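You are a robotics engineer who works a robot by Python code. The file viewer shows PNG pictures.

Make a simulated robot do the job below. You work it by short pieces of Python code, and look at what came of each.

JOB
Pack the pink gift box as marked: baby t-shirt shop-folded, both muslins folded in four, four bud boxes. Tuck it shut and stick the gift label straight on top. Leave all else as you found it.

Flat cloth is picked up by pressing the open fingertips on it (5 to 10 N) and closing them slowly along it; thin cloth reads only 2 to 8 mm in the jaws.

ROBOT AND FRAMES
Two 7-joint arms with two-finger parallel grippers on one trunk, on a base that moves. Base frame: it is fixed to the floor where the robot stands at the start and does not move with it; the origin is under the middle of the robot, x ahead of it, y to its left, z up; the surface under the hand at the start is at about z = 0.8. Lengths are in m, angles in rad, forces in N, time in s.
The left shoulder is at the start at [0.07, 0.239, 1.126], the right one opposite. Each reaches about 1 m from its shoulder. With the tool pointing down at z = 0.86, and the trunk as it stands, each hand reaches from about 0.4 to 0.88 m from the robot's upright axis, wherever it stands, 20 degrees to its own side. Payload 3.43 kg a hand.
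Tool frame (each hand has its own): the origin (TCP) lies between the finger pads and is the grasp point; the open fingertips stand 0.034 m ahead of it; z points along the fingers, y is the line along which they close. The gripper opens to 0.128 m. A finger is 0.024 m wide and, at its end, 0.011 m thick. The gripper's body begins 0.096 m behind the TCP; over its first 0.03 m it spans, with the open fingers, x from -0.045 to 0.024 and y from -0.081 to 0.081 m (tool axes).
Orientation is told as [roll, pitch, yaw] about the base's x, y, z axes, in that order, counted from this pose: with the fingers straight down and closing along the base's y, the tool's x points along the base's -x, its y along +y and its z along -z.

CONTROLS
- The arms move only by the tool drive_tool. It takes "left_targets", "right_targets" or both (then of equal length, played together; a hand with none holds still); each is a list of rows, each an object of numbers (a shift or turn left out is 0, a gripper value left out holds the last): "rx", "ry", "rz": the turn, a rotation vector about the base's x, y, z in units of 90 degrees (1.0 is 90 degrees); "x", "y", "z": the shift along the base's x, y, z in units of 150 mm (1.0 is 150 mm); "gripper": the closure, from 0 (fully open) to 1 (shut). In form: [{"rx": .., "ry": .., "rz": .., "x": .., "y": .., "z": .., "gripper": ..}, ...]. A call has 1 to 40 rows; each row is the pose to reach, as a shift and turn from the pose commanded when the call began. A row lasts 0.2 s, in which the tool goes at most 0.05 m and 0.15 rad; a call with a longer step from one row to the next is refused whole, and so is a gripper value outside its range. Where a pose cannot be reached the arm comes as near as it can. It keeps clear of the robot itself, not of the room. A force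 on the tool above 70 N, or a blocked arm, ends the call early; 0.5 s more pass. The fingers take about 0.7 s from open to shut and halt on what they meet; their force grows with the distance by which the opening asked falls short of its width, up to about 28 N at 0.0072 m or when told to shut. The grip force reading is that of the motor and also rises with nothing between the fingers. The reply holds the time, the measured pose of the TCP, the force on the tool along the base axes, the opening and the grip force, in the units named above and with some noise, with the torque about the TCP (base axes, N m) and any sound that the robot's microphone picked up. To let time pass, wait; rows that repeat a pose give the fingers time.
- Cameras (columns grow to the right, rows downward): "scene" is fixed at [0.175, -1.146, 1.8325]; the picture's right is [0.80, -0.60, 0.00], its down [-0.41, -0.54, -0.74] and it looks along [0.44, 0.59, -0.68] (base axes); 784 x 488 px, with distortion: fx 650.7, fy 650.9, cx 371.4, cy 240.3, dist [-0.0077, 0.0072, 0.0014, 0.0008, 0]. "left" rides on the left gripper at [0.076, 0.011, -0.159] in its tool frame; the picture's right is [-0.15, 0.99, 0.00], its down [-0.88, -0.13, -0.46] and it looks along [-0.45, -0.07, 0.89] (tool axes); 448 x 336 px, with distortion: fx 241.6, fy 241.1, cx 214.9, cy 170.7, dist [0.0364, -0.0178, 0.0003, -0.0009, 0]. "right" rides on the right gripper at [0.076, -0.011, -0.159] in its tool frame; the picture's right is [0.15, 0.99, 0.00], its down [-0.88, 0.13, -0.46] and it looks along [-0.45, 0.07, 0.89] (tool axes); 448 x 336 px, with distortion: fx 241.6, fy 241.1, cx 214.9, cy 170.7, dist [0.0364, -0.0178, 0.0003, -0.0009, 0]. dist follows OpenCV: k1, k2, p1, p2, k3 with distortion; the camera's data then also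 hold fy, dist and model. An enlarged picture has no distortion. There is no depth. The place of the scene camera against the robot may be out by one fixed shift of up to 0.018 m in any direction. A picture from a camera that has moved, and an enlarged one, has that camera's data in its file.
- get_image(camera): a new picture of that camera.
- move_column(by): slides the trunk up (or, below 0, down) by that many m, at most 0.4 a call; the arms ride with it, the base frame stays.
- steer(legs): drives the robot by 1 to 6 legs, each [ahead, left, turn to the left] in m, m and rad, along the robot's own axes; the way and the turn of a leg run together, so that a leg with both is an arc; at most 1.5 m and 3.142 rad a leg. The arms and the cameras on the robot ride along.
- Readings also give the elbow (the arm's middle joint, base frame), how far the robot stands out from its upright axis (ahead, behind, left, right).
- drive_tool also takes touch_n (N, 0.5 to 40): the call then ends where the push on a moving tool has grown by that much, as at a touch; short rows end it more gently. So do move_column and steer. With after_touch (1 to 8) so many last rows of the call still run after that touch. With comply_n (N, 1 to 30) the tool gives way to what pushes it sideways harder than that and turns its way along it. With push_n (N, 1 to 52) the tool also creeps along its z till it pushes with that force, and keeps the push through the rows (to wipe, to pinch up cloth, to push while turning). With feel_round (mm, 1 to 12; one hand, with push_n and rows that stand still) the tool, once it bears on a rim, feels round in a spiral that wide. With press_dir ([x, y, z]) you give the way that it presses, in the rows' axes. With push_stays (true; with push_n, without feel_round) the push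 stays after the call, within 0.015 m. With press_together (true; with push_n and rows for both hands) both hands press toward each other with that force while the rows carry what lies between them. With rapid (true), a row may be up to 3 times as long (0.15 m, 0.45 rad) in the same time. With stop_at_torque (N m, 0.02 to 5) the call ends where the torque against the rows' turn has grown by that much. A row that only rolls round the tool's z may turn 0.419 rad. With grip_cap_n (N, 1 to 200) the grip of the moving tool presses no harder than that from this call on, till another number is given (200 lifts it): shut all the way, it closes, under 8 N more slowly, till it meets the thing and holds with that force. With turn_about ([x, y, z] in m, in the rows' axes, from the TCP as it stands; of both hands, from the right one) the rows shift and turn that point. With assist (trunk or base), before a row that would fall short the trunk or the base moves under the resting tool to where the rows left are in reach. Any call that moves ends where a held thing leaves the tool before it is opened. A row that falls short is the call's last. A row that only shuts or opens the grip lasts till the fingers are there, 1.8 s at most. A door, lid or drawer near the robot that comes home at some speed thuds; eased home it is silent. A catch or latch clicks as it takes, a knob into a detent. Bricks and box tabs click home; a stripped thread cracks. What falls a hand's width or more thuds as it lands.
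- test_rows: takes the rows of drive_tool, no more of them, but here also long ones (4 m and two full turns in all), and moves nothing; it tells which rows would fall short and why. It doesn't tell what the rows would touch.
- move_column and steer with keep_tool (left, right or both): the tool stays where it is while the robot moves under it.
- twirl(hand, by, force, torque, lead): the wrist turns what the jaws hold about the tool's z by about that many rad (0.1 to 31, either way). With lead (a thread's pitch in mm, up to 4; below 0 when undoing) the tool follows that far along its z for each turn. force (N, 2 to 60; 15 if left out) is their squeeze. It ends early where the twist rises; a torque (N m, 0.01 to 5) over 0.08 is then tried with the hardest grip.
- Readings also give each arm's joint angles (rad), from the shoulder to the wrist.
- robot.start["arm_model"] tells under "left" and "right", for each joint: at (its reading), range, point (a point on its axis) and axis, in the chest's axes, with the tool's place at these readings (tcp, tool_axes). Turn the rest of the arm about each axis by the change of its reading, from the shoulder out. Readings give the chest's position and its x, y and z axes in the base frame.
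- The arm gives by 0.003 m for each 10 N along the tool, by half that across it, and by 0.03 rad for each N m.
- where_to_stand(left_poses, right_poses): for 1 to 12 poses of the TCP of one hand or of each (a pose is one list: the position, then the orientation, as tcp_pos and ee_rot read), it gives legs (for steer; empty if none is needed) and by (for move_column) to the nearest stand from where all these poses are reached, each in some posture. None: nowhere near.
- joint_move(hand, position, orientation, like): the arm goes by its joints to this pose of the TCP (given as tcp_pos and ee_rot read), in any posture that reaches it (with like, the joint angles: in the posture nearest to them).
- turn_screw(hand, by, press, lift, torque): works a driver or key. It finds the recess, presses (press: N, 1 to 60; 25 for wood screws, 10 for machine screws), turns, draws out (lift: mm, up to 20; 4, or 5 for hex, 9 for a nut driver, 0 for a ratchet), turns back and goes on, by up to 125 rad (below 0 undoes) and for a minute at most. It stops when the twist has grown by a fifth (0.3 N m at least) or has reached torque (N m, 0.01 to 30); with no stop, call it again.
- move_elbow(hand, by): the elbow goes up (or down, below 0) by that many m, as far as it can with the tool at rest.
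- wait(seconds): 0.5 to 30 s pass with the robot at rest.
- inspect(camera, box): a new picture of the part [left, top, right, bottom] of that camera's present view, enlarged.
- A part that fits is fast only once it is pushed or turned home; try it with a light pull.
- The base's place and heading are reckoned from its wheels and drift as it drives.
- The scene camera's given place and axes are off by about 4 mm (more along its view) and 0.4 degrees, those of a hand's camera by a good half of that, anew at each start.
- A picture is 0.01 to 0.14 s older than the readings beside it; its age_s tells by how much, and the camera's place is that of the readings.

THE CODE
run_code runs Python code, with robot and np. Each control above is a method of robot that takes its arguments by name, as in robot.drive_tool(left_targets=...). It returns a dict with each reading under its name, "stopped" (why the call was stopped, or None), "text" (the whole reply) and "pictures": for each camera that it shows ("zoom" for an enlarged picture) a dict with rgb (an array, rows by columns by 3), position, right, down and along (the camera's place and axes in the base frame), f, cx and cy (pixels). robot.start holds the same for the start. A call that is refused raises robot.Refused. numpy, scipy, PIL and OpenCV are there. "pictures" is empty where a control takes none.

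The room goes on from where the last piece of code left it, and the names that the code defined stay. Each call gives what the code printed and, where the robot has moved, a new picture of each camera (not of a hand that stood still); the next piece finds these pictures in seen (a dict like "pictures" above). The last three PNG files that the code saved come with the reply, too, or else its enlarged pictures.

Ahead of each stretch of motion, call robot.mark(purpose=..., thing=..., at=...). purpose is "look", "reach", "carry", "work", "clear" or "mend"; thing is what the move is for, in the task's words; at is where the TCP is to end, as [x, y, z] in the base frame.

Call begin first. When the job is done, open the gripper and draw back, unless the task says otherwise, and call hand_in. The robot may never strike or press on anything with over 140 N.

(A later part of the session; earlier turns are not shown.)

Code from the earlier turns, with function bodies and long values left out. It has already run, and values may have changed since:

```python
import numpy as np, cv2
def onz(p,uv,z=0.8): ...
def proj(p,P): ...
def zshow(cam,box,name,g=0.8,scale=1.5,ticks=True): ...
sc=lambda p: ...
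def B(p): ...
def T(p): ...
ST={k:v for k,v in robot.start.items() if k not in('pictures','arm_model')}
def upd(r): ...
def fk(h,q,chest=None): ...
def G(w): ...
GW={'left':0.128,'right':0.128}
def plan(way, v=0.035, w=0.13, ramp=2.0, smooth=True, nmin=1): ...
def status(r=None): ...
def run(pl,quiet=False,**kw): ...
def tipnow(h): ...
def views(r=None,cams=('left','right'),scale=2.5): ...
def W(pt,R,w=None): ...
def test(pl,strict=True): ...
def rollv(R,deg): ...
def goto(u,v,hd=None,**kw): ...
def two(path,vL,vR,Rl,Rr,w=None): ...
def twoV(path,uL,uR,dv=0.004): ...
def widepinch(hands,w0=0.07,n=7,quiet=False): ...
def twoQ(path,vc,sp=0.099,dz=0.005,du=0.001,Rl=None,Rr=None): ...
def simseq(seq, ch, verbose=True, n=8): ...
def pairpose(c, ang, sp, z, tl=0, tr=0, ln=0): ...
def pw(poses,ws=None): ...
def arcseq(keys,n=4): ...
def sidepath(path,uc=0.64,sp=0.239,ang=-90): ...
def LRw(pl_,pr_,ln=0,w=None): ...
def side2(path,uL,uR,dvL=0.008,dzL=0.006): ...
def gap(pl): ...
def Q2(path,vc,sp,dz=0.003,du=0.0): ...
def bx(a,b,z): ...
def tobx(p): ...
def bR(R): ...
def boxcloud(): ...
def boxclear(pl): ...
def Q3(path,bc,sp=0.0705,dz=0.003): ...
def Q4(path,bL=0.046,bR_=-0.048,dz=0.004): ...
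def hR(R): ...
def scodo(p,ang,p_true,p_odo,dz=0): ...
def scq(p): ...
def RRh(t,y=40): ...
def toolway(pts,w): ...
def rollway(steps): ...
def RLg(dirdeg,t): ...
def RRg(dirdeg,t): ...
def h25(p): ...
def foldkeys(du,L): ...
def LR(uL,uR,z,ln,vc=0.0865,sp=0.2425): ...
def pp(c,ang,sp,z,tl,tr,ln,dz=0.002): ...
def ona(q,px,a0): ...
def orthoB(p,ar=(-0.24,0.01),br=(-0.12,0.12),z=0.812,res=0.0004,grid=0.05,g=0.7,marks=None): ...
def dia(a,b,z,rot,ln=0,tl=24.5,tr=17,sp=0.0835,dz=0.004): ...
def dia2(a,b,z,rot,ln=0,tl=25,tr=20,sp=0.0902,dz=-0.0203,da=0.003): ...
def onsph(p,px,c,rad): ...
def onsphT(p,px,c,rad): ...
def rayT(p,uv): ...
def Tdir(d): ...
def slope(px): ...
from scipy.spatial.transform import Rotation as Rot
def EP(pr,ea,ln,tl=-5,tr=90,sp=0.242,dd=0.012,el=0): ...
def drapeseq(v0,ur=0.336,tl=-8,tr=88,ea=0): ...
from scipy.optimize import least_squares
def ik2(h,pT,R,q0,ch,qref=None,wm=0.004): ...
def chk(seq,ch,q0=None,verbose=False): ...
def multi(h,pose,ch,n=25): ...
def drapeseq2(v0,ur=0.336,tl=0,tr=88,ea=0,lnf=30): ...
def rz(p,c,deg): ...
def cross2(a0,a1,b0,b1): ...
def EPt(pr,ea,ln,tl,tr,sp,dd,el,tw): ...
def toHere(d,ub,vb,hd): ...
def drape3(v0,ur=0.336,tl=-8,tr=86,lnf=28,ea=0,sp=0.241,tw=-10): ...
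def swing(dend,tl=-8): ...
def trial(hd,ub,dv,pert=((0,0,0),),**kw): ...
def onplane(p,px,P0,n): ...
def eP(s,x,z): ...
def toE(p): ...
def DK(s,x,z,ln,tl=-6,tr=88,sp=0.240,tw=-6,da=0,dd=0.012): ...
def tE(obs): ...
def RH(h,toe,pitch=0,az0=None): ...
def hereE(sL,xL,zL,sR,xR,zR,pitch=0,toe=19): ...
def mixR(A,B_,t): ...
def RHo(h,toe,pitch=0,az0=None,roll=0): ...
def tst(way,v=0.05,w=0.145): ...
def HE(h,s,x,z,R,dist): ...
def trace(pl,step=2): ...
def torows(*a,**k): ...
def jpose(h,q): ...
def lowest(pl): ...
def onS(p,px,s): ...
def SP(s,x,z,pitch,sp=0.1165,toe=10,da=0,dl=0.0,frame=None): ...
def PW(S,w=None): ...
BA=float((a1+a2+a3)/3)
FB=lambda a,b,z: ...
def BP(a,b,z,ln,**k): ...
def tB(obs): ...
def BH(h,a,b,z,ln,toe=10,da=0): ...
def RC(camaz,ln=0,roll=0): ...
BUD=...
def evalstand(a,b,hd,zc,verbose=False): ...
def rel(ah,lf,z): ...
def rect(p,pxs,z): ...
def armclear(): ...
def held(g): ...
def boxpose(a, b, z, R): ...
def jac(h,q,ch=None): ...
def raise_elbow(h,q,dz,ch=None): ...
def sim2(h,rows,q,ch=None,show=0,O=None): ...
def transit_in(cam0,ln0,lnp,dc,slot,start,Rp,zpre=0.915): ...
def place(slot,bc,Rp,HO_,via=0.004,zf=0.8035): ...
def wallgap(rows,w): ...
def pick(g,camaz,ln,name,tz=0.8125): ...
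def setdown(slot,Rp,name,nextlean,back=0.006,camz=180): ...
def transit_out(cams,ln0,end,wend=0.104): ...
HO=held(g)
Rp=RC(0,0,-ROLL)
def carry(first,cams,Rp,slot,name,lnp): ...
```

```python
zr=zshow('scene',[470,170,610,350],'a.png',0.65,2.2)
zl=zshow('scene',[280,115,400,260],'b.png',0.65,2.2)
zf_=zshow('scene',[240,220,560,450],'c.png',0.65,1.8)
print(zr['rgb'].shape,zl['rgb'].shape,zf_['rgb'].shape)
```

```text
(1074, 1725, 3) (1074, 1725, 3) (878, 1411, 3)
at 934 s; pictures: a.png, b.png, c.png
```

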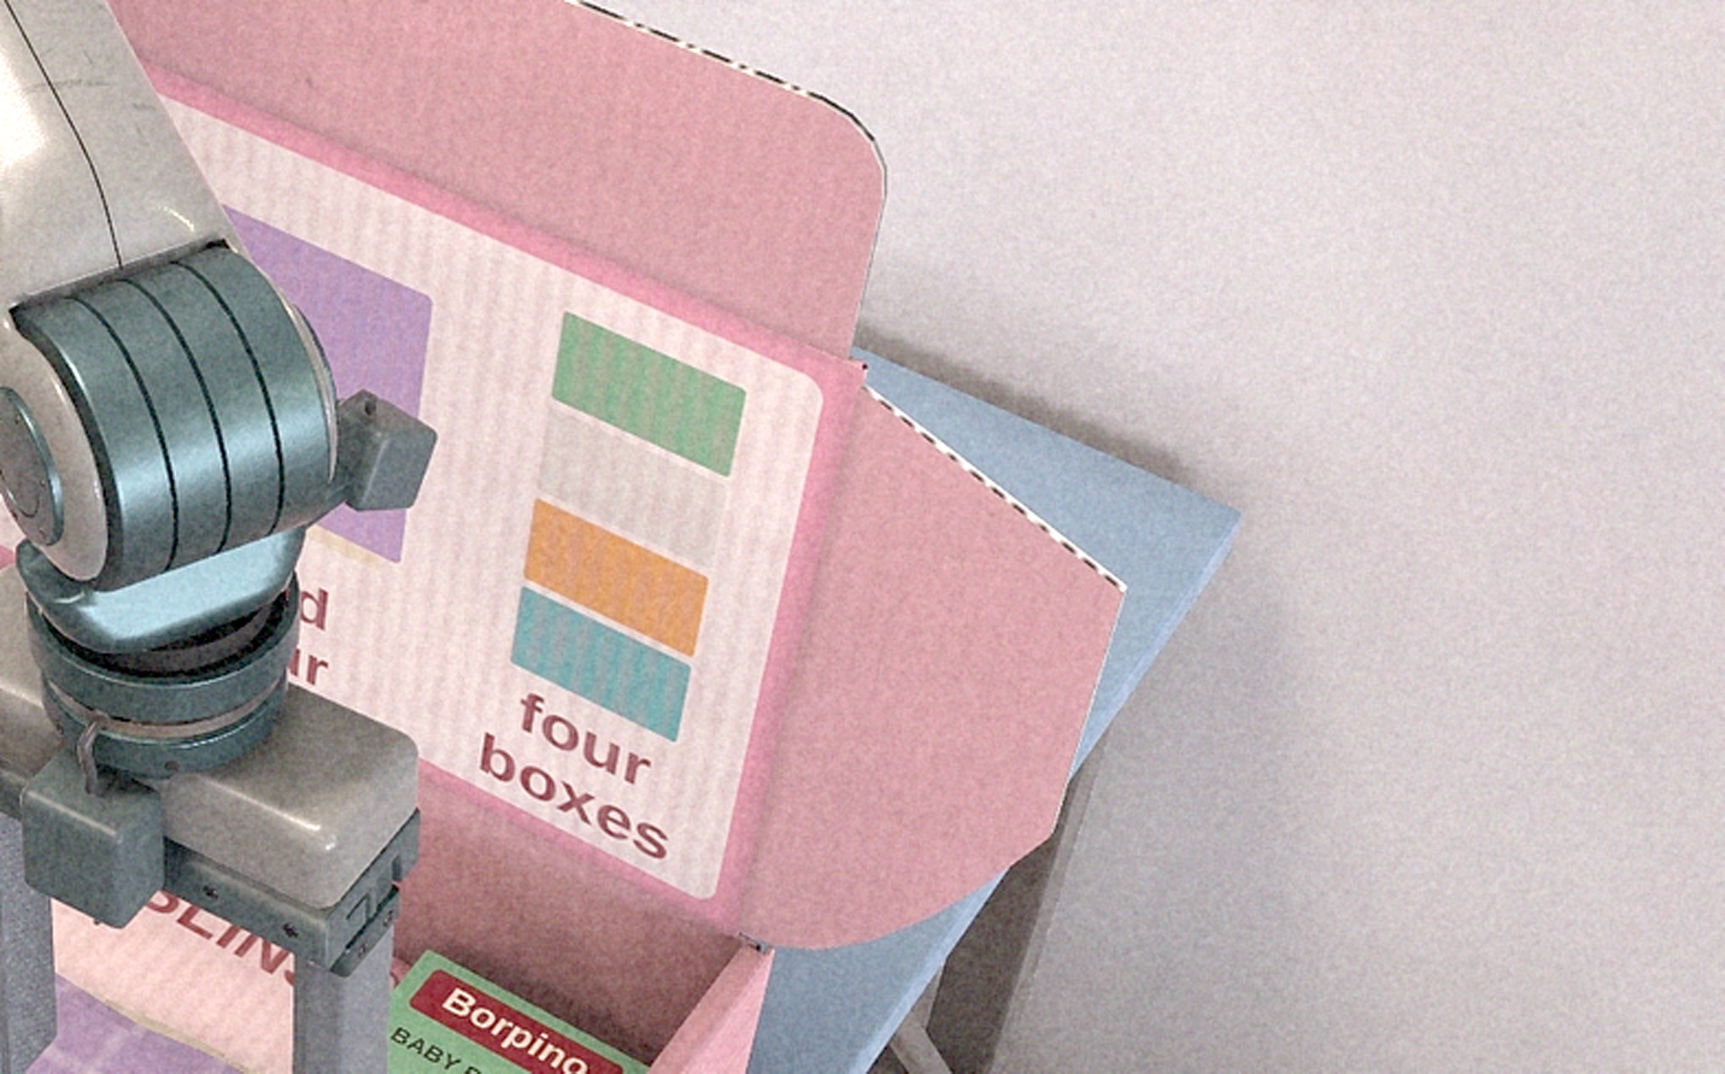

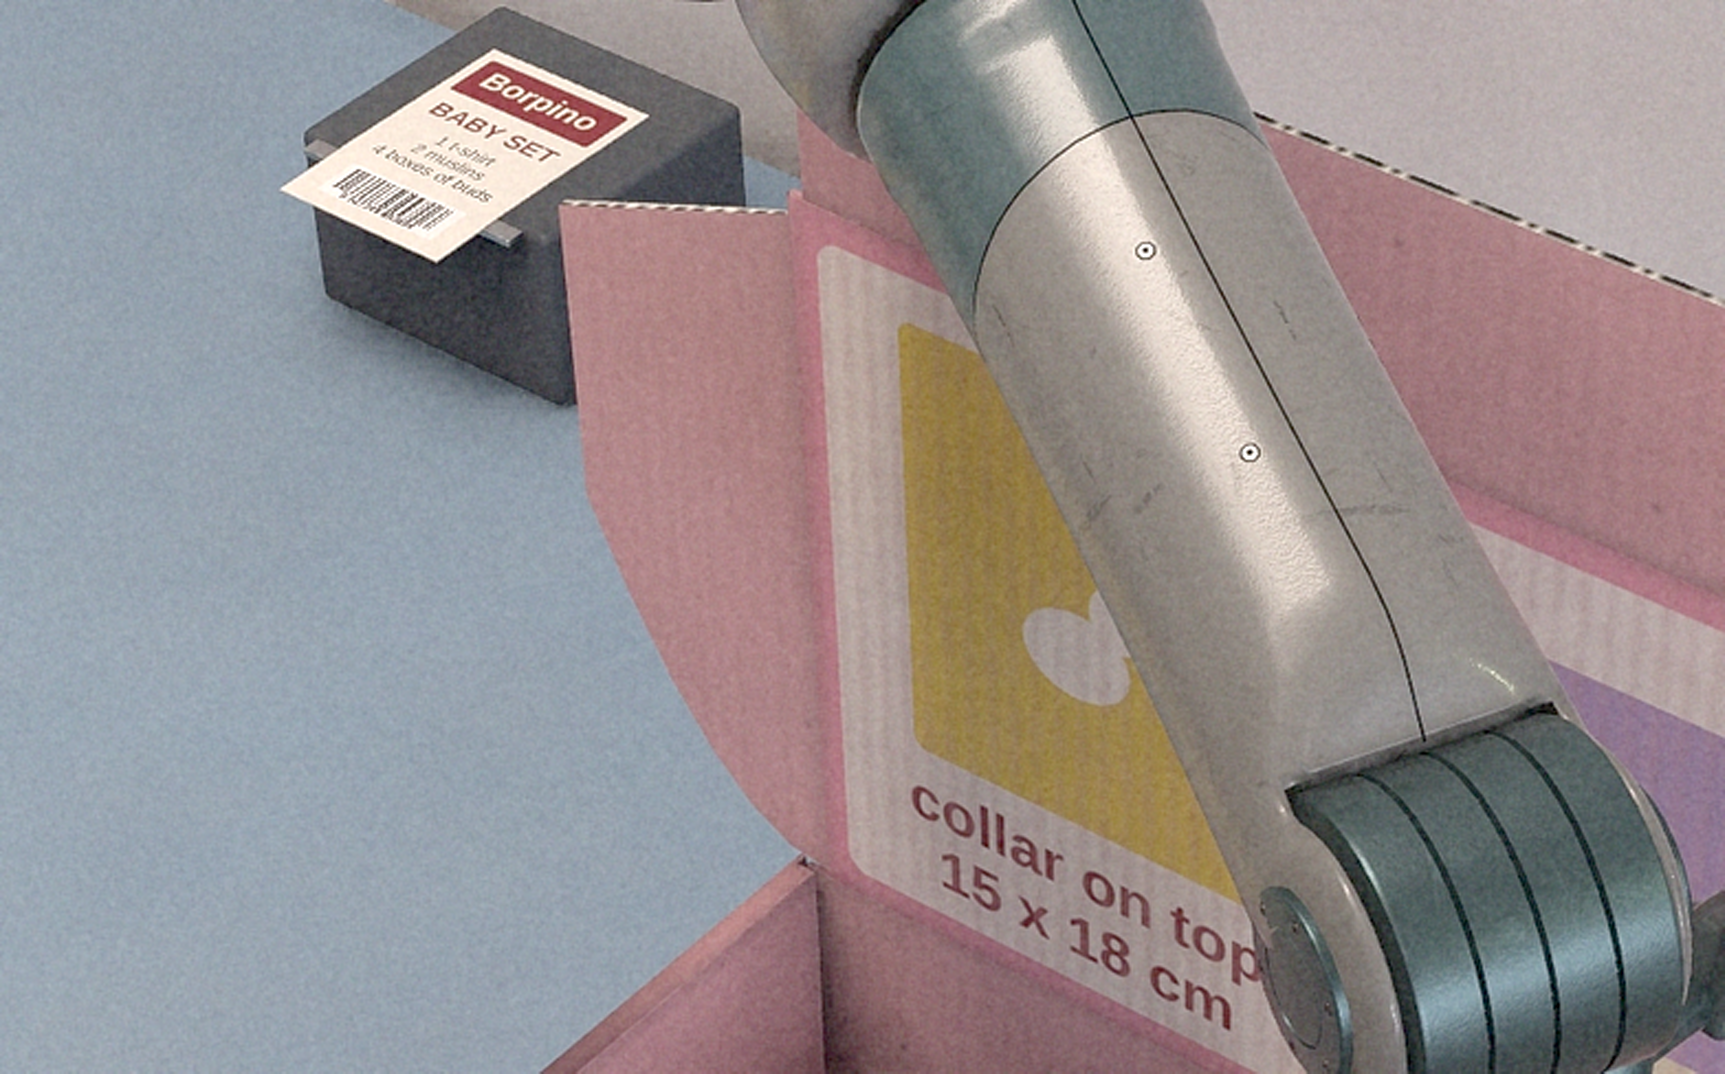

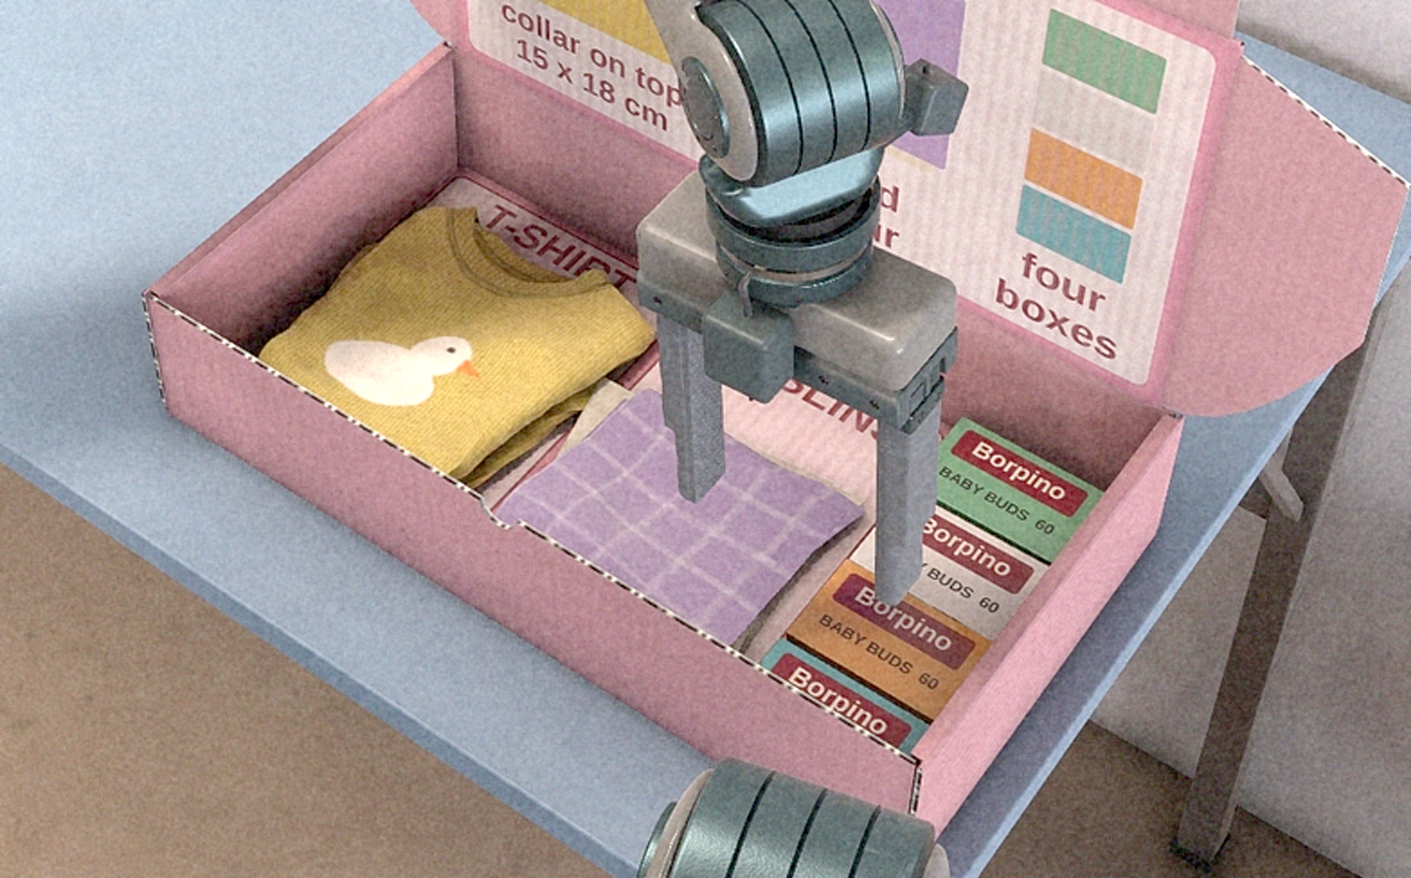

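```python
SR,SL,SF=sc(zr),sc(zl),sc(zf_)
def mk(x):
    u0,v0,yaw=x[:3]; c,s=np.cos(yaw),np.sin(yaw)
    return lambda a,b,z:B([u0+c*a-s*b,v0+s*a+c*b,z])
# box frame here: origin hinge centre
def lidpt(x,r,side,d,phi,half):
    th=x[5]; u=np.array([-np.cos(th),0,np.sin(th)]); n=np.array([np.sin(th),0,np.cos(th)]); bb=np.array([0,side,0.])
    p=np.array([0,0,x[12]])+r*u+bb*half+d*(np.cos(phi)*bb-np.sin(phi)*n)
    return mk(x)(*p)
def res(x):
    F=mk(x); D,Wd,th,L,half,phl,phr,dw,zr_,rw,rk=x[3:14]
    o=[proj(SF,F(-D,Wd/2,zr_))-(145,293),proj(SF,F(-D,-Wd/2,zr_))-(920,765),proj(SF,F(0,-Wd/2,zr_))-(1182,415),proj(SF,F(0,Wd/2,zr_))-(446,43),
       proj(SF,F(-D,Wd/2,0.80))-(166,413),proj(SF,F(0,-Wd/2,0.80))-(1160,528)]
    k=0.5
    o+=[k*(proj(SR,lidpt(x,L,-1,0,0,half))-(866,365)),k*(proj(SL,lidpt(x,L,1,0,0,half))-(792,191)),
        k*(proj(SR,lidpt(x,rw,-1,dw,phr,half))-(1124,590)),k*(proj(SL,lidpt(x,rw,1,dw,phl,half))-(561,202)),
        k*(proj(SR,lidpt(x,x[14],-1,dw,phr,half))-(1054,836)),k*(proj(SL,lidpt(x,x[14],1,dw,phl,half))-(588,495)),
        k*(proj(SR,lidpt(x,x[15],-1,0,0,half))-(864,386)),k*(proj(SL,lidpt(x,x[15],1,0,0,half))-(789,213))]
    return np.concatenate(o)
def res(x):
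    F=mk(x); D,Wd,th,L,half,phl,phr,dw,rw,zr_=x[3],x[4],x[5],x[6],x[7],x[8],x[9],x[10],x[11],x[12]
    o=[proj(SF,F(-D,Wd/2,zr_))-(145,293),proj(SF,F(-D,-Wd/2,zr_))-(920,765),proj(SF,F(0,-Wd/2,zr_))-(1182,415),proj(SF,F(0,Wd/2,zr_))-(446,43),
       proj(SF,F(-D,Wd/2,0.80))-(166,413),proj(SF,F(0,-Wd/2,0.80))-(1160,528)]
    k=0.5
    o+=[k*(proj(SR,lidpt(x,L,-1,0,0,half))-(866,365)),k*(proj(SL,lidpt(x,L,1,0,0,half))-(792,191)),
        k*(proj(SR,lidpt(x,rw,-1,dw,phr,half))-(1124,590)),k*(proj(SL,lidpt(x,rw,1,dw,phl,half))-(561,202)),
        k*(proj(SR,lidpt(x,x[13],-1,dw,phr,half))-(1054,836)),k*(proj(SL,lidpt(x,x[13],1,dw,phl,half))-(588,495)),
        k*(proj(SR,lidpt(x,x[14],-1,0,0,half))-(864,386)),k*(proj(SL,lidpt(x,x[14],1,0,0,half))-(789,213))]
    return np.concatenate(o)
x0=np.array([0.66,-0.667,0,0.245,0.47,np.pi/2,0.242,0.225,0.3,0.3,0.085,0.23,0.894,0.13,0.235])
s=least_squares(res,x0); X=s.x
print(dict(zip('u v yaw D W th L half phl phr dw rw zr rk r0'.split(),np.round(X,4))),np.degrees(X[[2,5,8,9]]));print(np.round(s.fun.reshape(-1,2),1))
def wingrd(P,px,side,phi):
    f=lambda y: proj(P,lidpt(X,y[0],side,y[1],phi,X[7]))-np.array(px)
    return np.round(least_squares(f,[0.1,0.04]).x,4)
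print([wingrd(SR,p,-1,X[9]) for p in [(770,945),(810,948),(860,942),(910,924),(960,897),(1010,866),(1054,836),(1124,590)]])
print([wingrd(SL,p,1,X[8]) for p in [(800,853),(760,810),(715,750),(660,650),(620,565),(588,495)]])
# flap assuming in lid plane
def flap(px,psi,P=SR):
    th=X[5];u=np.array([-np.cos(th),0,np.sin(th)]); n=np.array([np.sin(th),0,np.cos(th)])
    f=lambda y: proj(P,mk(X)(*(np.array([0,y[1],X[12]])+X[6]*u+y[0]*(np.cos(psi)*u-np.sin(psi)*n))))-np.array(px)
    return np.round(least_squares(f,[0.04,-0.2]).x,4)
for psi in [0,10,20,30]: print(psi,[flap(p,np.radians(psi)) for p in [(850,357),(886,195),(875,140),(820,98),(600,12)]],flap((800,115),np.radians(psi),SL))
```

```text
{'u': np.float64(0.6648), 'v': np.float64(-0.6594), 'yaw': np.float64(0.0082), 'D': np.float64(0.2476), 'W': np.float64(0.4684), 'th': np.float64(1.557), 'L': np.float64(0.2414), 'half': np.float64(0.2234), 'phl': np.float64(0.0104), 'phr': np.float64(0.0125), 'dw': np.float64(0.0839), 'rw': np.float64(0.2045), 'zr': np.float64(0.8924), 'rk': np.float64(0.103), 'r0': np.float64(0.2343)} [ 0.4697 89.2118  0.5941  0.717 ]
[[ 0.1  2. ]
 [ 2.6  2.5]
 [ 0.6 -1.4]
 [ 0.9 -2.6]
 [ 0.3 -2.3]
 [-5.2  1. ]
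 [ 0.6  0.5]
 [-1.  -0.2]
 [ 1.1  0.1]
 [-0.8  0.3]
 [-1.1 -0.1]
 [ 0.8 -0.3]
 [-0.5 -0.4]
 [ 1.2  0.2]]
[array([-0.0003,  0.0105]), array([0.0075, 0.0231]), array([0.0212, 0.0378]), array([0.0396, 0.0512]), array([0.061 , 0.0635]), array([0.0833, 0.075 ]), array([0.1034, 0.0846]), array([0.2043, 0.0834])]
[array([-0.0001,  0.0128]), array([0.0096, 0.0274]), array([0.0252, 0.0435]), array([0.055, 0.062]), array([0.0811, 0.0747]), array([0.1025, 0.0847])]
0 [array([ 0.0005, -0.2182]), array([ 0.0585, -0.2182]), array([ 0.0743, -0.2121]), array([ 0.0805, -0.1952]), array([ 0.08  , -0.1297])] [0.0255 0.2183]
10 [array([ 0.0006, -0.2182]), array([ 0.0696, -0.2222]), array([ 0.0881, -0.2173]), array([ 0.0953, -0.2011]), array([ 0.0947, -0.1369])] [0.0306 0.2137]
20 [array([ 0.0008, -0.2183]), array([ 0.0892, -0.2282]), array([ 0.1122, -0.225 ]), array([ 0.1211, -0.2099]), array([ 0.1204, -0.1477])] [0.0397 0.2064]
30 [array([ 0.0012, -0.2184]), array([ 0.1298, -0.2394]), array([ 0.1614, -0.2391]), array([ 0.1735, -0.226 ]), array([ 0.1724, -0.1674])] [0.0593 0.1924]
at 934 s; pictures: none, as the robot has not moved
```

```python
HA,HB,HZ=0.0065,0.0315,0.893   # hinge centre in box coords
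HALF,LL=0.2234,0.2414
def bd(v):
    c,s=np.cos(np.radians(BA)),np.sin(np.radians(BA)); return np.array([c*v[0]-s*v[1],s*v[0]+c*v[1],v[2]])
def un(th):
    t=np.radians(th); return np.array([-np.cos(t),0,np.sin(t)]),np.array([np.sin(t),0,np.cos(t)])
def Rbox(x,z):
    z=np.array(z,float);z/=np.linalg.norm(z);x=np.array(x,float);x=x-z*(x@z);x/=np.linalg.norm(x)
    x,z=B(bd(x)),B(bd(z)); return np.c_[x,np.cross(z,x),z]
def WP(h,th,phi,r=0.14,d=0.055,gam=35,back=0,cam=1,off=0):
    sd=1 if h=='left' else -1; u,n=un(th); bb=np.array([0,sd,0.]); f=np.radians(phi); g=np.radians(gam)
    w=np.cos(f)*bb-np.sin(f)*n; m=np.sin(f)*bb+np.cos(f)*n
    e=np.cos(g)*u+np.sin(g)*w; x=cam*(np.sin(g)*u-np.cos(g)*w)
    p=np.array([HA,HB,HZ])+r*u+HALF*bb+d*w+back*e+off*m
    return bx(*p),Rbox(x,-e)
def chestat(a,b,hd,z):
    p=B(bx(a,b,z)); y=np.radians(16+BA+hd); Rm=Rot.from_euler('z',y).as_matrix(); return p+Rm@np.array([0.005,0,0]),Rm
print(np.array(ST['chest position']),chestat(*tobx(T([*ST['robot x, y, heading'][:2],0]))[:2],np.degrees(ST['robot x, y, heading'][2])-16-BA,1.3338)[0])
for cam in (1,-1):
  for a0 in (-0.68,-0.73):
    for cz in (1.2,1.33):
        ch=chestat(a0,HB,0,cz)
        for q0 in ([1.0,0.9,-1.5,1.3,1.4,-1.2,-2.4*(cam>0)+0.7*(cam<0)],[1.0,0.9,-1.5,1.3,-1.7,1.2,0.7*(cam>0)-2.4*(cam<0)]):
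            q=np.array(q0);out=[]
            for th,ph,bk in [(90,0,0.08),(90,0,0),(90,30,0),(90,60,0),(90,96,0),(70,96,0),(50,96,0),(35,96,0),(35,96,0.08)]:
                p,R=WP('left',th,ph,back=bk,cam=cam)
                for _ in range(2): q,e,m=ik2('left',p,R,q,ch)
                out.append((q,e,m,tobx(T(fk('left',q,ch)[2][3]))))
            print(cam,a0,cz,'emax %.4f mmin %.2f'%(max(o[1] for o in out),min(o[2] for o in out)))
            for i in (0,4,7): print('    ',np.round(out[i][0],2),np.round(out[i][3],2))
```

```text
[ 0.1634 -0.4039  1.3338] [ 0.1635 -0.4     1.3338]
1 -0.68 1.2 emax 0.2270 mmin 0.00
     [ 2.36  0.88 -2.57  2.08  1.28 -0.37 -3.  ] [-0.39  0.59  1.39]
     [ 1.83  0.8  -1.74  2.2   1.12 -1.45 -1.59] [-0.3   0.56  1.28]
     [ 0.02  0.66 -0.8   2.43 -0.93 -1.16 -1.85] [-0.58  0.51  0.85]
1 -0.68 1.2 emax 0.1541 mmin 0.00
     [ 1.78  0.88 -1.61  1.19 -0.91  1.53 -1.22] [-0.32  0.58  1.26]
     [ 1.84  0.8  -1.75  2.2  -2.02  1.44  1.55] [-0.3   0.56  1.28]
     [ 1.78  0.22 -2.57  2.46 -2.86  2.01  2.76] [-0.19  0.35  1.26]
1 -0.68 1.33 emax 0.1951 mmin 0.00
     [ 2.1   0.88 -2.57  1.98  1.06 -0.24 -3.  ] [-0.35  0.59  1.45]
     [ 1.48  0.8  -1.7   2.19  0.8  -1.44 -1.55] [-0.29  0.56  1.3 ]
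     [-0.08  0.61 -0.83  2.08 -1.24 -1.   -1.47] [-0.62  0.5   0.97]
1 -0.68 1.33 emax 0.1725 mmin 0.00
     [ 1.51  0.91 -1.5   1.25 -1.03  1.39 -1.29] [-0.32  0.59  1.32]
     [ 1.48  0.8  -1.7   2.19 -2.34  1.44  1.59] [-0.29  0.56  1.3 ]
     [ 1.47  0.14 -2.57  2.13 -2.86  2.01  2.79] [-0.19  0.32  1.26]
1 -0.73 1.2 emax 0.2368 mmin 0.00
     [ 2.3   0.83 -2.57  1.97  1.25 -0.29 -3.  ] [-0.42  0.57  1.38]
     [ 1.79  0.76 -1.71  2.04  1.11 -1.41 -1.7 ] [-0.33  0.54  1.27]
     [ 0.16  0.66 -0.82  2.33 -0.85 -1.16 -1.82] [-0.58  0.51  0.86]
1 -0.73 1.2 emax 0.1256 mmin 0.00
     [ 1.77  0.74 -1.64  0.91 -0.89  1.6  -1.35] [-0.33  0.53  1.27]
     [ 1.8   0.76 -1.73  2.04 -2.02  1.4   1.44] [-0.33  0.54  1.27]
     [ 1.76  0.2  -2.57  2.35 -2.86  2.01  2.75] [-0.24  0.34  1.26]
1 -0.73 1.33 emax 0.2051 mmin 0.00
     [ 2.05  0.83 -2.57  1.86  1.05 -0.15 -3.  ] [-0.38  0.58  1.45]
     [ 1.47  0.76 -1.66  2.03  0.82 -1.37 -1.66] [-0.33  0.54  1.3 ]
     [ 0.04  0.6  -0.85  2.   -1.16 -0.99 -1.47] [-0.62  0.49  0.96]
1 -0.73 1.33 emax 0.1497 mmin 0.00
     [ 1.54  0.77 -1.54  0.98 -0.99  1.45 -1.4 ] [-0.33  0.55  1.32]
     [ 1.5   0.76 -1.7   2.03 -2.31  1.36  1.5 ] [-0.33  0.54  1.3 ]
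     [ 1.47  0.13 -2.57  2.04 -2.86  2.01  2.79] [-0.24  0.31  1.26]
-1 -0.68 1.2 emax 0.0285 mmin 0.00
     [ 1.66  0.88 -1.38  1.19  2.11 -1.61 -1.17] [-0.31  0.58  1.23]
     [ 1.81  0.8  -1.71  2.2   1.11 -1.46  1.54] [-0.3   0.56  1.27]
     [-0.08  0.57 -0.66  2.43 -0.9  -1.05  1.2 ] [-0.61  0.48  0.83]
-1 -0.68 1.2 emax 0.2270 mmin 0.00
     [ 2.36  0.87 -2.57  2.08 -1.86  0.37 -3.  ] [-0.39  0.59  1.39]
     [ 1.86  0.8  -1.77  2.2  -2.02  1.43 -1.58] [-0.3   0.56  1.29]
     [ 1.78  0.22 -2.57  2.46 -2.86  2.01 -0.38] [-0.19  0.35  1.26]
-1 -0.68 1.33 emax 0.0001 mmin 0.10
     [ 1.39  0.9  -1.27  1.25  1.99 -1.48 -1.24] [-0.32  0.59  1.29]
     [ 1.42  0.8  -1.63  2.19  0.79 -1.47  1.55] [-0.29  0.56  1.28]
     [-0.15  0.55 -0.72  2.08 -1.26 -0.9   1.63] [-0.64  0.48  0.95]
-1 -0.68 1.33 emax 0.1951 mmin 0.00
     [ 2.1   0.88 -2.57  1.98 -2.08  0.24 -3.  ] [-0.35  0.59  1.45]
     [ 1.54  0.79 -1.77  2.19 -2.34  1.41 -1.52] [-0.29  0.55  1.31]
     [ 1.47  0.15 -2.57  2.13 -2.86  2.01 -0.35] [-0.19  0.32  1.26]
-1 -0.73 1.2 emax 0.0002 mmin 0.03
     [ 1.67  0.73 -1.39  0.91  2.08 -1.68 -1.29] [-0.32  0.53  1.24]
     [ 1.76  0.76 -1.68  2.04  1.11 -1.43  1.43] [-0.33  0.54  1.26]
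     [ 0.    0.51 -0.59  2.33 -0.8  -0.98  1.14] [-0.63  0.46  0.82]
-1 -0.73 1.2 emax 0.2368 mmin 0.00
     [ 2.3   0.83 -2.57  1.97 -1.89  0.29 -3.  ] [-0.42  0.57  1.38]
     [ 1.83  0.76 -1.76  2.04 -2.02  1.38 -1.69] [-0.34  0.54  1.28]
     [ 1.76  0.2  -2.57  2.35 -2.86  2.01 -0.39] [-0.24  0.34  1.26]
-1 -0.73 1.33 emax 0.0001 mmin 0.23
     [ 1.42  0.76 -1.28  0.98  1.97 -1.54 -1.36] [-0.33  0.54  1.29]
     [ 1.4   0.76 -1.58  2.03  0.81 -1.42  1.44] [-0.33  0.54  1.28]
     [-0.07  0.5  -0.66  2.   -1.18 -0.82  1.59] [-0.66  0.46  0.94]
-1 -0.73 1.33 emax 0.2050 mmin 0.00
     [ 2.05  0.83 -2.57  1.86 -2.09  0.15 -3.  ] [-0.38  0.58  1.45]
     [ 1.54  0.75 -1.75  2.03 -2.3   1.33 -1.62] [-0.33  0.54  1.31]
     [ 1.47  0.13 -2.57  2.04 -2.86  2.01 -0.35] [-0.24  0.31  1.26]
at 934 s; pictures: none, as the robot has not moved
```

```python
zt=zshow('left',[180,70,310,190],'a.png',0.6,2.5)
zm=zshow('left',[0,90,210,225],'b.png',0.6,2.5)
print(zt['rgb'].shape, tobx(T(zt['position'])))
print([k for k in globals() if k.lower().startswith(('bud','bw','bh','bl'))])
```

```text
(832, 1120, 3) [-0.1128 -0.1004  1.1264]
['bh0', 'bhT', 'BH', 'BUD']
at 934 s; pictures: a.png, b.png
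```

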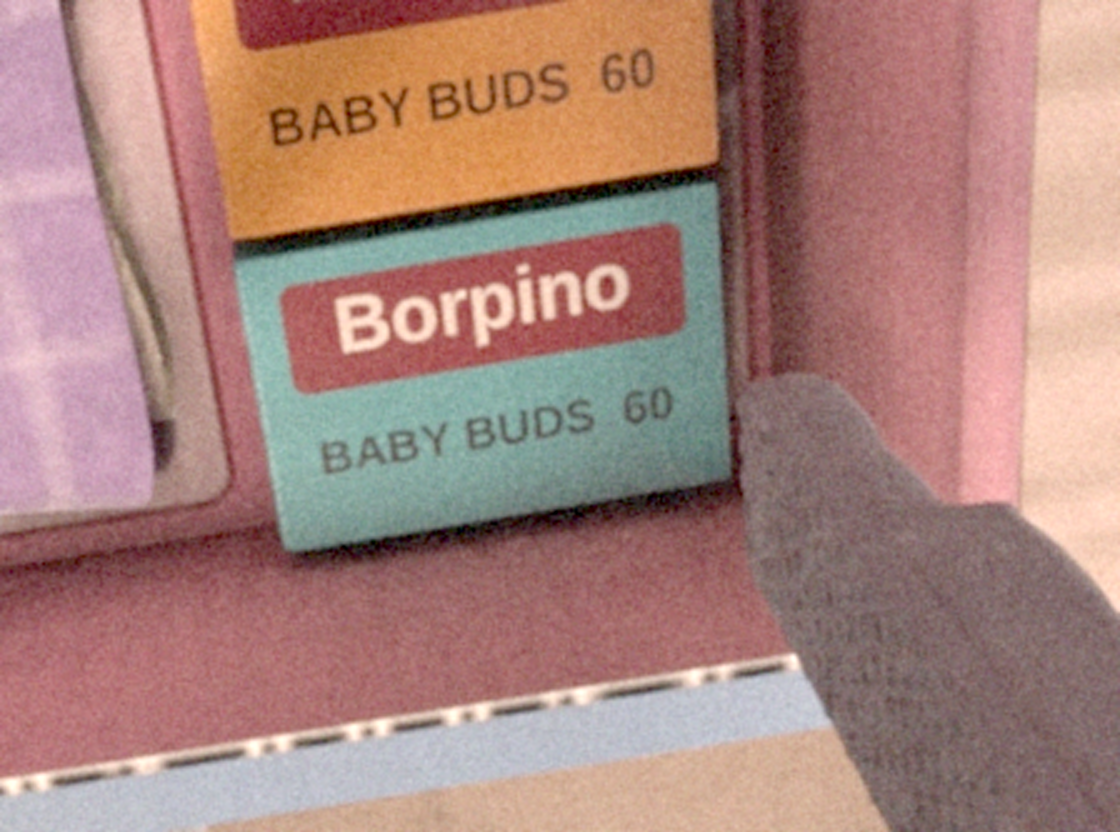

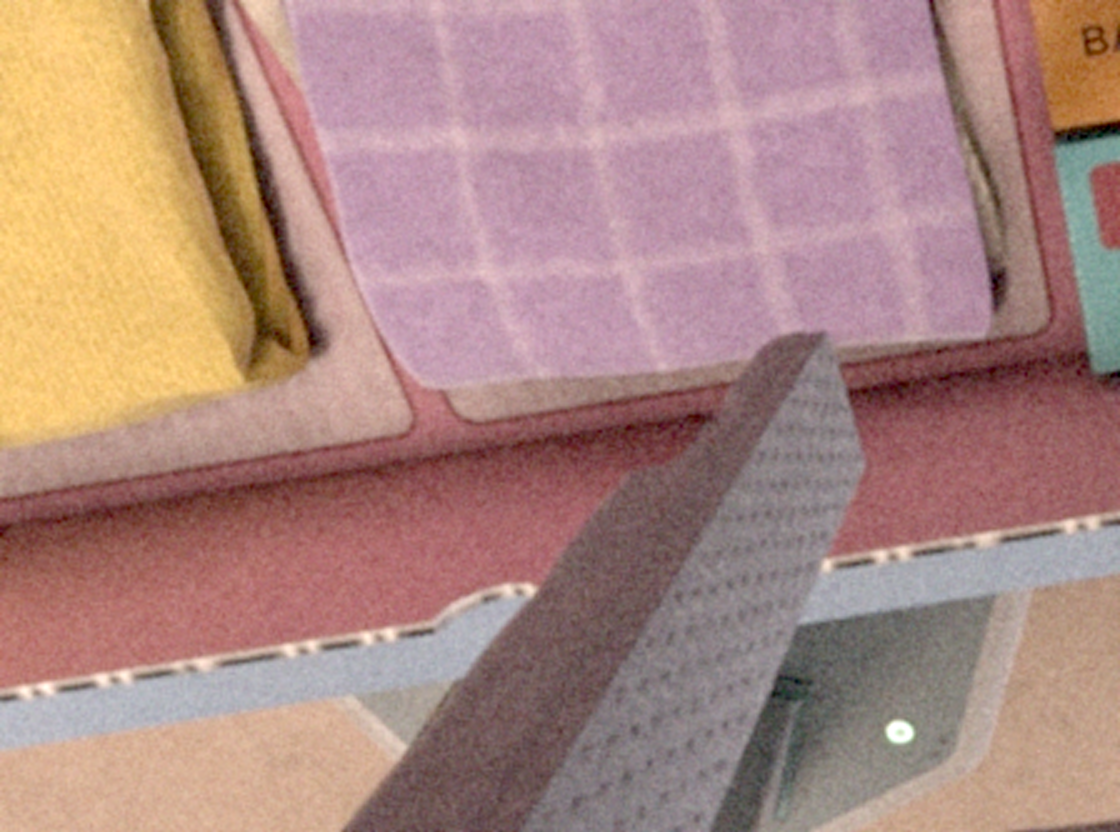

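```python
print(BUD)
ob=lambda P,px,z: np.round(tobx(T(onz(P,px,z))),4)
for z in (0.825,0.829,0.833):
    c=[ob(zt,p,z) for p in [(235,261),(717,181),(729,481),(284,552),(232,242)]]
    print(z,c,np.round([np.linalg.norm(c[0]-c[1]),np.linalg.norm(c[2]-c[3]),np.linalg.norm(c[0]-c[3]),np.linalg.norm(c[1]-c[2])],4))
print('rim inner',[ob(zt,p,0.893) for p in [(0,779),(400,716),(790,654)]],'outer',[ob(zt,p,0.893) for p in [(0,795),(400,731),(795,668)]])
print('base line',[ob(zt,p,0.803) for p in [(0,570),(270,528)]])
print('muslin',[ob(zm,p,0.815) for p in [(440,388),(980,337)]],'shirt',[ob(zm,p,0.825) for p in [(0,445),(245,385)]])
```

```text
{'green': {'p': (0.169, 0.292), 'cam': 110, 'ln': 22, 'slot': -0.027, 'pc': 180}, 'white': {'p': (0.138, 0.783), 'cam': -62, 'ln': 14, 'slot': -0.0835, 'pc': 180}, 'orange': {'p': (0.202, 0.198), 'cam': 77, 'ln': 14, 'slot': -0.14, 'pc': 180, 'meas': (array([0.2108, 0.1964, 0.825 ]), 0.0845, 0.0566, -13.1, -102.0)}, 'teal': {'p': (0.144, 0.419), 'cam': 146, 'ln': 0, 'slot': -0.1965, 'pc': 0}}
0.825 [array([-0.1752, -0.091 ,  0.825 ]), array([-0.1747, -0.1774,  0.825 ]), array([-0.2311, -0.1772,  0.825 ]), array([-0.2311, -0.0907,  0.825 ]), array([-0.1718, -0.0911,  0.825 ])] [0.0864 0.0865 0.0559 0.0564]
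0.829 [array([-0.1744, -0.0912,  0.829 ]), array([-0.1739, -0.1764,  0.829 ]), array([-0.2295, -0.1762,  0.829 ]), array([-0.2295, -0.0909,  0.829 ]), array([-0.1711, -0.0912,  0.829 ])] [0.0852 0.0853 0.0551 0.0556]
0.833 [array([-0.1735, -0.0913,  0.833 ]), array([-0.1731, -0.1754,  0.833 ]), array([-0.228 , -0.1751,  0.833 ]), array([-0.2279, -0.091 ,  0.833 ]), array([-0.1703, -0.0913,  0.833 ])] [0.0841 0.0841 0.0544 0.0549]
rim inner [array([-0.2344, -0.0429,  0.893 ]), array([-0.2346, -0.1064,  0.893 ]), array([-0.2346, -0.1683,  0.893 ])] outer [array([-0.2373, -0.0422,  0.893 ]), array([-0.2372, -0.1061,  0.893 ]), array([-0.2372, -0.169 ,  0.893 ])]
base line [array([-0.2338, -0.0322,  0.803 ]), array([-0.234 , -0.0881,  0.803 ])]
muslin [array([-0.2116,  0.0685,  0.815 ]), array([-0.2206, -0.0642,  0.815 ])] shirt [array([-0.2051,  0.1677,  0.825 ]), array([-0.2002,  0.1064,  0.825 ])]
at 934 s; pictures: none, as the robot has not moved
```

```python
P,ax,da,db=place(-0.2025,-0.1355,Rp,HO,zf=0.8025)
robot.mark(purpose='mend',thing='teal bud box',at=[float(x) for x in B(P)])
pl=plan({'left':[W(P-ax*0.075+db*0.003,Rp,0.093),W(P-ax*0.03+db*0.001,Rp,0.093),W(P,Rp,0.093)]},v=0.024,w=0.09); test(pl); print(wallgap(pl['left'],0.093))
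r=run(pl,quiet=True); print(r['stopped'],ST['left_force'])
r=upd(robot.drive_tool(left_targets=[{'gripper':1.0}],grip_cap_n=8)); GW['left']=0.0
print(r['stopped'],ST['left_force'],ST['left_grip_width'],ST['left_grip_force'])
assert 0.080<ST['left_grip_width']<0.089
pl=plan({'left':[W(P+da*0.008,Rp,0.0)]},v=0.004,nmin=3); r=run(pl,quiet=True); print(r['stopped'],ST['left_force'])
P=P+da*0.008
robot.mark(purpose='clear',thing='teal bud box',at=[float(x) for x in B(bx(-0.19,-0.10,0.99))])
r=upd(robot.drive_tool(left_targets=[{'gripper':G(0.091)}])); GW['left']=0.091
pl=plan({'left':[W(P-ax*0.03+db*0.001,Rp,0.091),W(P-ax*0.075+db*0.004,Rp,0.091),W(bx(-0.19,-0.10,0.955),RC(5,0,-3),0.085)]},v=0.028,w=0.1); test(pl); print(wallgap(pl['left'][:5],0.091))
r=run(pl); print(armclear())
zt=zshow('left',[150,20,330,190],'a.png',0.6,2.5)
```

```text
8 rows; every row is in reach
0.0042
None [-0.2, -0.2, 0.1]
None [0.2, 0.0, -0.1] 0.0851 6.9
None [-0.8, -0.4, -0.7]
7 rows; every row is in reach
0.0063
stopped: None
  > left joints allow a turn about the tool's z of: [1.92, -4.014]
left T [ 0.3867 -0.8467  0.9893] z-ax [ 0.   -0.05 -1.  ] y-ax [-0.03 -1.    0.05] F [-0.1 -0.8 -0.5] w 0.0851 gf 0.1 q [ 1.6  -0.15 -1.9   1.52  1.59 -1.19 -0.98] el [ 0.54  -0.549  1.337]
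right T [ 0.0544 -1.0032  1.0131] z-ax [ 0.  0. -1.] y-ax [-0.76  0.64  0.  ] F [ 0.2 -0.3  0.7] w 0.0301 gf 0.1 q [ 0.93  1.77 -1.32  2.41  1.36 -1.22 -0.71] el [-0.263 -1.02   1.372]
t 940.9 chest [ 0.0457 -0.4333  1.333 ] base [0.1587, -0.3988, -0.251]
{'left': (0.083, 0.101, array([-0.07,  0.21,  1.34])), 'right': (0.506, 0.408, array([-0.82, -0.34,  1.37]))}
at 941 s; pictures: scene, left, a.png
```

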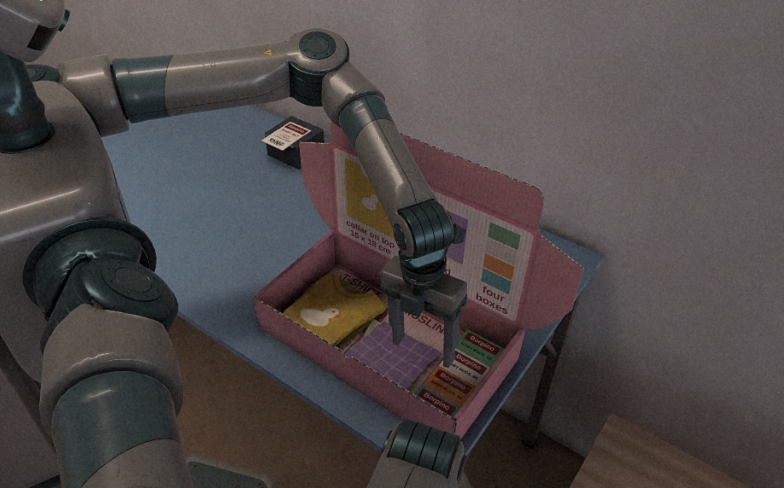

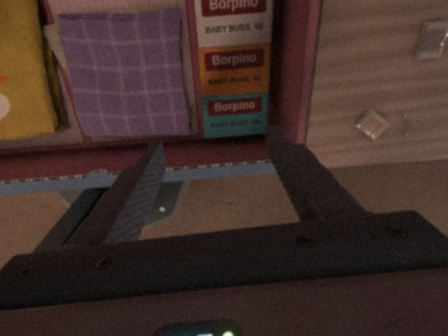

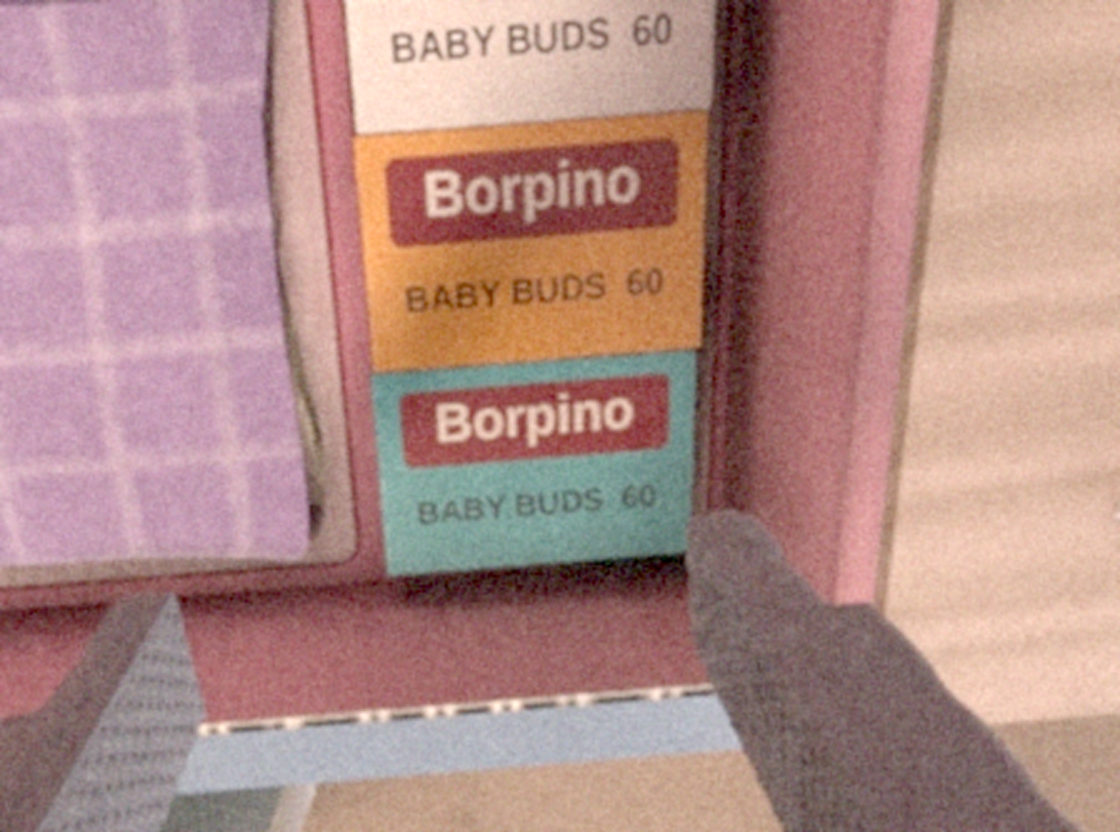

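```python
TC=0.0028
def VB(h,th,psi,p,w,bq=0.0,s1=None,gapu=0.0,toe=0):
    """V-block on the flap's crease; returns tip-centre point, R, and (s1,s2)"""
    sd=1 if h=='left' else -1; u,n=un(th); ps=np.radians(psi); pr=np.radians(p)
    f=np.cos(ps)*u-np.sin(ps)*n; nf=np.sin(ps)*u+np.cos(ps)*n
    C=np.array([HA,HB+bq,HZ])+LL*u
    z=np.array([np.cos(pr),0,-np.sin(pr)]); y=np.array([np.sin(pr),0,np.cos(pr)])
    if s1 is None: s1=(TC/2+gapu-(nf*TC/2+w*y)@n)/(f@n)
    lo=C+s1*f+nf*TC/2; up=lo+w*y
    return bx(*(lo+w*y/2)),Rbox([0,sd,0],z),(round(s1,4),round(-(up-C)@u,4),round((up-C)@n-TC/2,4))
print(VB('left',35,104,70,0.052)[2],VB('left',14,104,50,0.052)[2])
for a0 in (-0.70,-0.73,-0.76):
    ch=chestat(a0,HB,0,1.334); q=np.array([1.0,0.9,-1.5,1.3,1.4,-1.2,0.0]); print(a0)
    seq=[WP('left',th,ph,back=bk,cam=-1) for th,ph,bk in [(90,0,0.1),(90,0,0),(90,30,0),(90,60,0),(90,96,0),(70,96,0),(50,96,0),(35,96,0),(35,96,0.09)]]
    v0=VB('left',35,0,70,0.052,s1=0.05); seq+=[((seq[-1][0]+v0[0])/2+np.array([-0.05,0,0.03]),mixR(seq[-1][1],v0[1],0.5)),v0[:2],VB('left',35,50,70,0.052,s1=0.05)[:2],VB('left',35,104,70,0.052)[:2],VB('left',14,104,50,0.052)[:2]]
    for i,(p,R) in enumerate(seq):
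        for _ in range(2): q,e,m=ik2('left',p,R,q,ch)
        pts=fk('left',q,ch)[2]
        if i in(0,1,4,7,8,9,10,12,13): print('  ',i,np.round(q,2),'e%.3f m%.2f'%(e,m),np.round(tobx(T(pts[3])),2),'wr',np.round(tobx(T(pts[5])),2),'%.2f'%np.linalg.norm(pts[5]-pts[1]))
```

```text
(np.float64(0.0421), np.float64(0.0387), np.float64(0.0)) (np.float64(0.0416), np.float64(0.0393), np.float64(0.0))
-0.7
   0 [ 1.43  0.85 -1.29  1.13  2.   -1.53 -1.3 ] e0.000 m0.48 [-0.33  0.57  1.3 ] wr [0.01 0.52 1.34] 0.68
   1 [ 1.26  0.79 -1.21  1.2   1.9  -1.4  -1.24] e0.000 m0.61 [-0.32  0.56  1.25] wr [0.01 0.46 1.25] 0.67
   4 [ 1.4   0.79 -1.6   2.13  0.79 -1.45  1.5 ] e0.000 m0.39 [-0.31  0.55  1.28] wr [-0.2   0.23  1.25] 0.44
   7 [-0.12  0.53 -0.69  2.04 -1.24 -0.86  1.63] e0.000 m0.47 [-0.65  0.47  0.95] wr [-0.41  0.23  0.93] 0.46
   8 [-0.25  0.61 -0.83  2.15 -1.39 -1.02  1.7 ] e0.000 m0.36 [-0.7   0.5   0.98] wr [-0.5   0.23  0.93] 0.43
   9 [-0.13  0.23 -0.63  2.51 -0.31 -1.3  -0.2 ] e0.082 m0.00 [-0.66  0.35  0.91] wr [-0.45  0.16  1.11] 0.31
   10 [ 1.8   0.24 -1.84  2.22  1.3  -1.4   0.44] e0.000 m0.30 [-0.22  0.34  1.42] wr [-0.3   0.03  1.32] 0.41
   12 [ 1.62  0.26 -1.87  2.13  1.13 -1.43  0.38] e0.000 m0.38 [-0.21  0.35  1.35] wr [-0.28  0.03  1.26] 0.44
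   13 [ 1.38  0.14 -2.07  2.25  0.53 -1.74  0.68] e0.000 m0.27 [-0.21  0.3   1.24] wr [-0.38  0.03  1.13] 0.40
-0.73
   0 [ 1.45  0.76 -1.29  0.95  1.99 -1.57 -1.37] e0.000 m0.44 [-0.33  0.55  1.3 ] wr [0.01 0.52 1.34] 0.71
   1 [ 1.29  0.71 -1.21  1.04  1.89 -1.44 -1.32] e0.000 m0.57 [-0.33  0.53  1.25] wr [0.01 0.46 1.25] 0.70
   4 [ 1.39  0.76 -1.57  2.03  0.8  -1.42  1.44] e0.000 m0.48 [-0.33  0.54  1.28] wr [-0.2   0.23  1.25] 0.47
   7 [-0.07  0.5  -0.67  1.99 -1.2  -0.82  1.6 ] e0.000 m0.52 [-0.66  0.46  0.95] wr [-0.41  0.23  0.93] 0.48
   8 [-0.21  0.58 -0.77  2.12 -1.34 -0.96  1.67] e0.000 m0.39 [-0.71  0.49  0.97] wr [-0.5   0.23  0.93] 0.44
   9 [ 0.02  0.27 -0.62  2.51 -0.17 -1.43 -0.16] e0.063 m0.00 [-0.62  0.37  0.92] wr [-0.45  0.18  1.13] 0.31
   10 [ 1.77  0.27 -1.82  2.14  1.29 -1.4   0.34] e0.000 m0.38 [-0.25  0.35  1.41] wr [-0.3   0.03  1.32] 0.43
   12 [ 1.6   0.27 -1.84  2.05  1.13 -1.41  0.28] e0.000 m0.46 [-0.24  0.36  1.34] wr [-0.28  0.03  1.26] 0.46
   13 [ 1.35  0.2  -2.    2.19  0.51 -1.7   0.56] e0.000 m0.31 [-0.25  0.33  1.23] wr [-0.38  0.03  1.13] 0.42
-0.76
   0 [ 1.47  0.65 -1.28  0.72  1.95 -1.62 -1.48] e0.000 m0.38 [-0.33  0.51  1.31] wr [0.01 0.52 1.34] 0.74
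   1 [ 1.32  0.61 -1.2   0.84  1.87 -1.49 -1.41] e0.000 m0.52 [-0.33  0.49  1.25] wr [0.01 0.46 1.25] 0.73
   4 [ 1.39  0.73 -1.55  1.93  0.81 -1.38  1.37] e0.000 m0.58 [-0.35  0.53  1.27] wr [-0.2   0.23  1.25] 0.50
   7 [-0.01  0.48 -0.66  1.93 -1.16 -0.8   1.59] e0.000 m0.58 [-0.67  0.45  0.95] wr [-0.41  0.23  0.93] 0.49
   8 [-0.17  0.54 -0.72  2.08 -1.29 -0.9   1.64] e0.000 m0.43 [-0.73  0.47  0.96] wr [-0.5   0.23  0.93] 0.45
   9 [ 0.18  0.38 -0.69  2.51 -0.08 -1.51 -0.01] e0.042 m0.00 [-0.59  0.41  0.94] wr [-0.45  0.19  1.15] 0.31
   10 [ 1.75  0.28 -1.81  2.05  1.29 -1.4   0.25] e0.000 m0.46 [-0.27  0.36  1.4 ] wr [-0.3   0.03  1.32] 0.46
   12 [ 1.58  0.28 -1.81  1.96  1.14 -1.4   0.19] e0.000 m0.55 [-0.27  0.36  1.33] wr [-0.28  0.03  1.26] 0.49
   13 [ 1.31  0.24 -1.93  2.12  0.5  -1.66  0.44] e0.000 m0.35 [-0.28  0.34  1.22] wr [-0.38  0.03  1.13] 0.44
at 941 s; pictures: none, as the robot has not moved
```

```python
robot.mark(purpose='reach',thing='gift box lid wings',at=[float(x) for x in B(bx(-0.235,-0.15,0.99))])
r=goto(*bx(-0.745,HB,0)[:2],16+BA)
print(tobx(T([*ST['robot x, y, heading'][:2],0])),np.degrees(ST['robot x, y, heading'][2])-16-BA, tobx(tipnow('left')),tobx(tipnow('right')),armclear())
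Pv=views()
```

```text
stopped: None
left T [ 0.3317 -0.9055  0.9892] z-ax [ 0.02 -0.05 -1.  ] y-ax [ 0.37 -0.93  0.05] F [-0.4 -0.1 -0.5] w 0.0851 gf 0.1 q [ 1.6  -0.15 -1.9   1.52  1.59 -1.19 -0.98] el [ 0.354 -0.571  1.337]
right T [ 0.0891 -1.1809  1.0127] z-ax [ 0.    0.01 -1.  ] y-ax [-0.96  0.29  0.  ] F [ 0.6 -0.5  0.1] w 0.0301 gf 0.0 q [ 0.93  1.77 -1.32  2.41  1.36 -1.22 -0.71] el [-0.196 -1.321  1.373]
t 943.5 chest [-0.1452 -0.6615  1.333 ] base [0.0372, -0.6721, 0.165]
[-0.7439  0.0318  0.    ] -0.23275840367188483 [-0.2373 -0.1645  0.9552] [-0.4491 -0.4631  0.9787] {'left': (0.224, 0.211, array([-0.25,  0.17,  1.34])), 'right': (0.55, 0.441, array([-0.72, -0.64,  1.37]))}
at 944 s; pictures: scene, right, left, left.png, right.png
```

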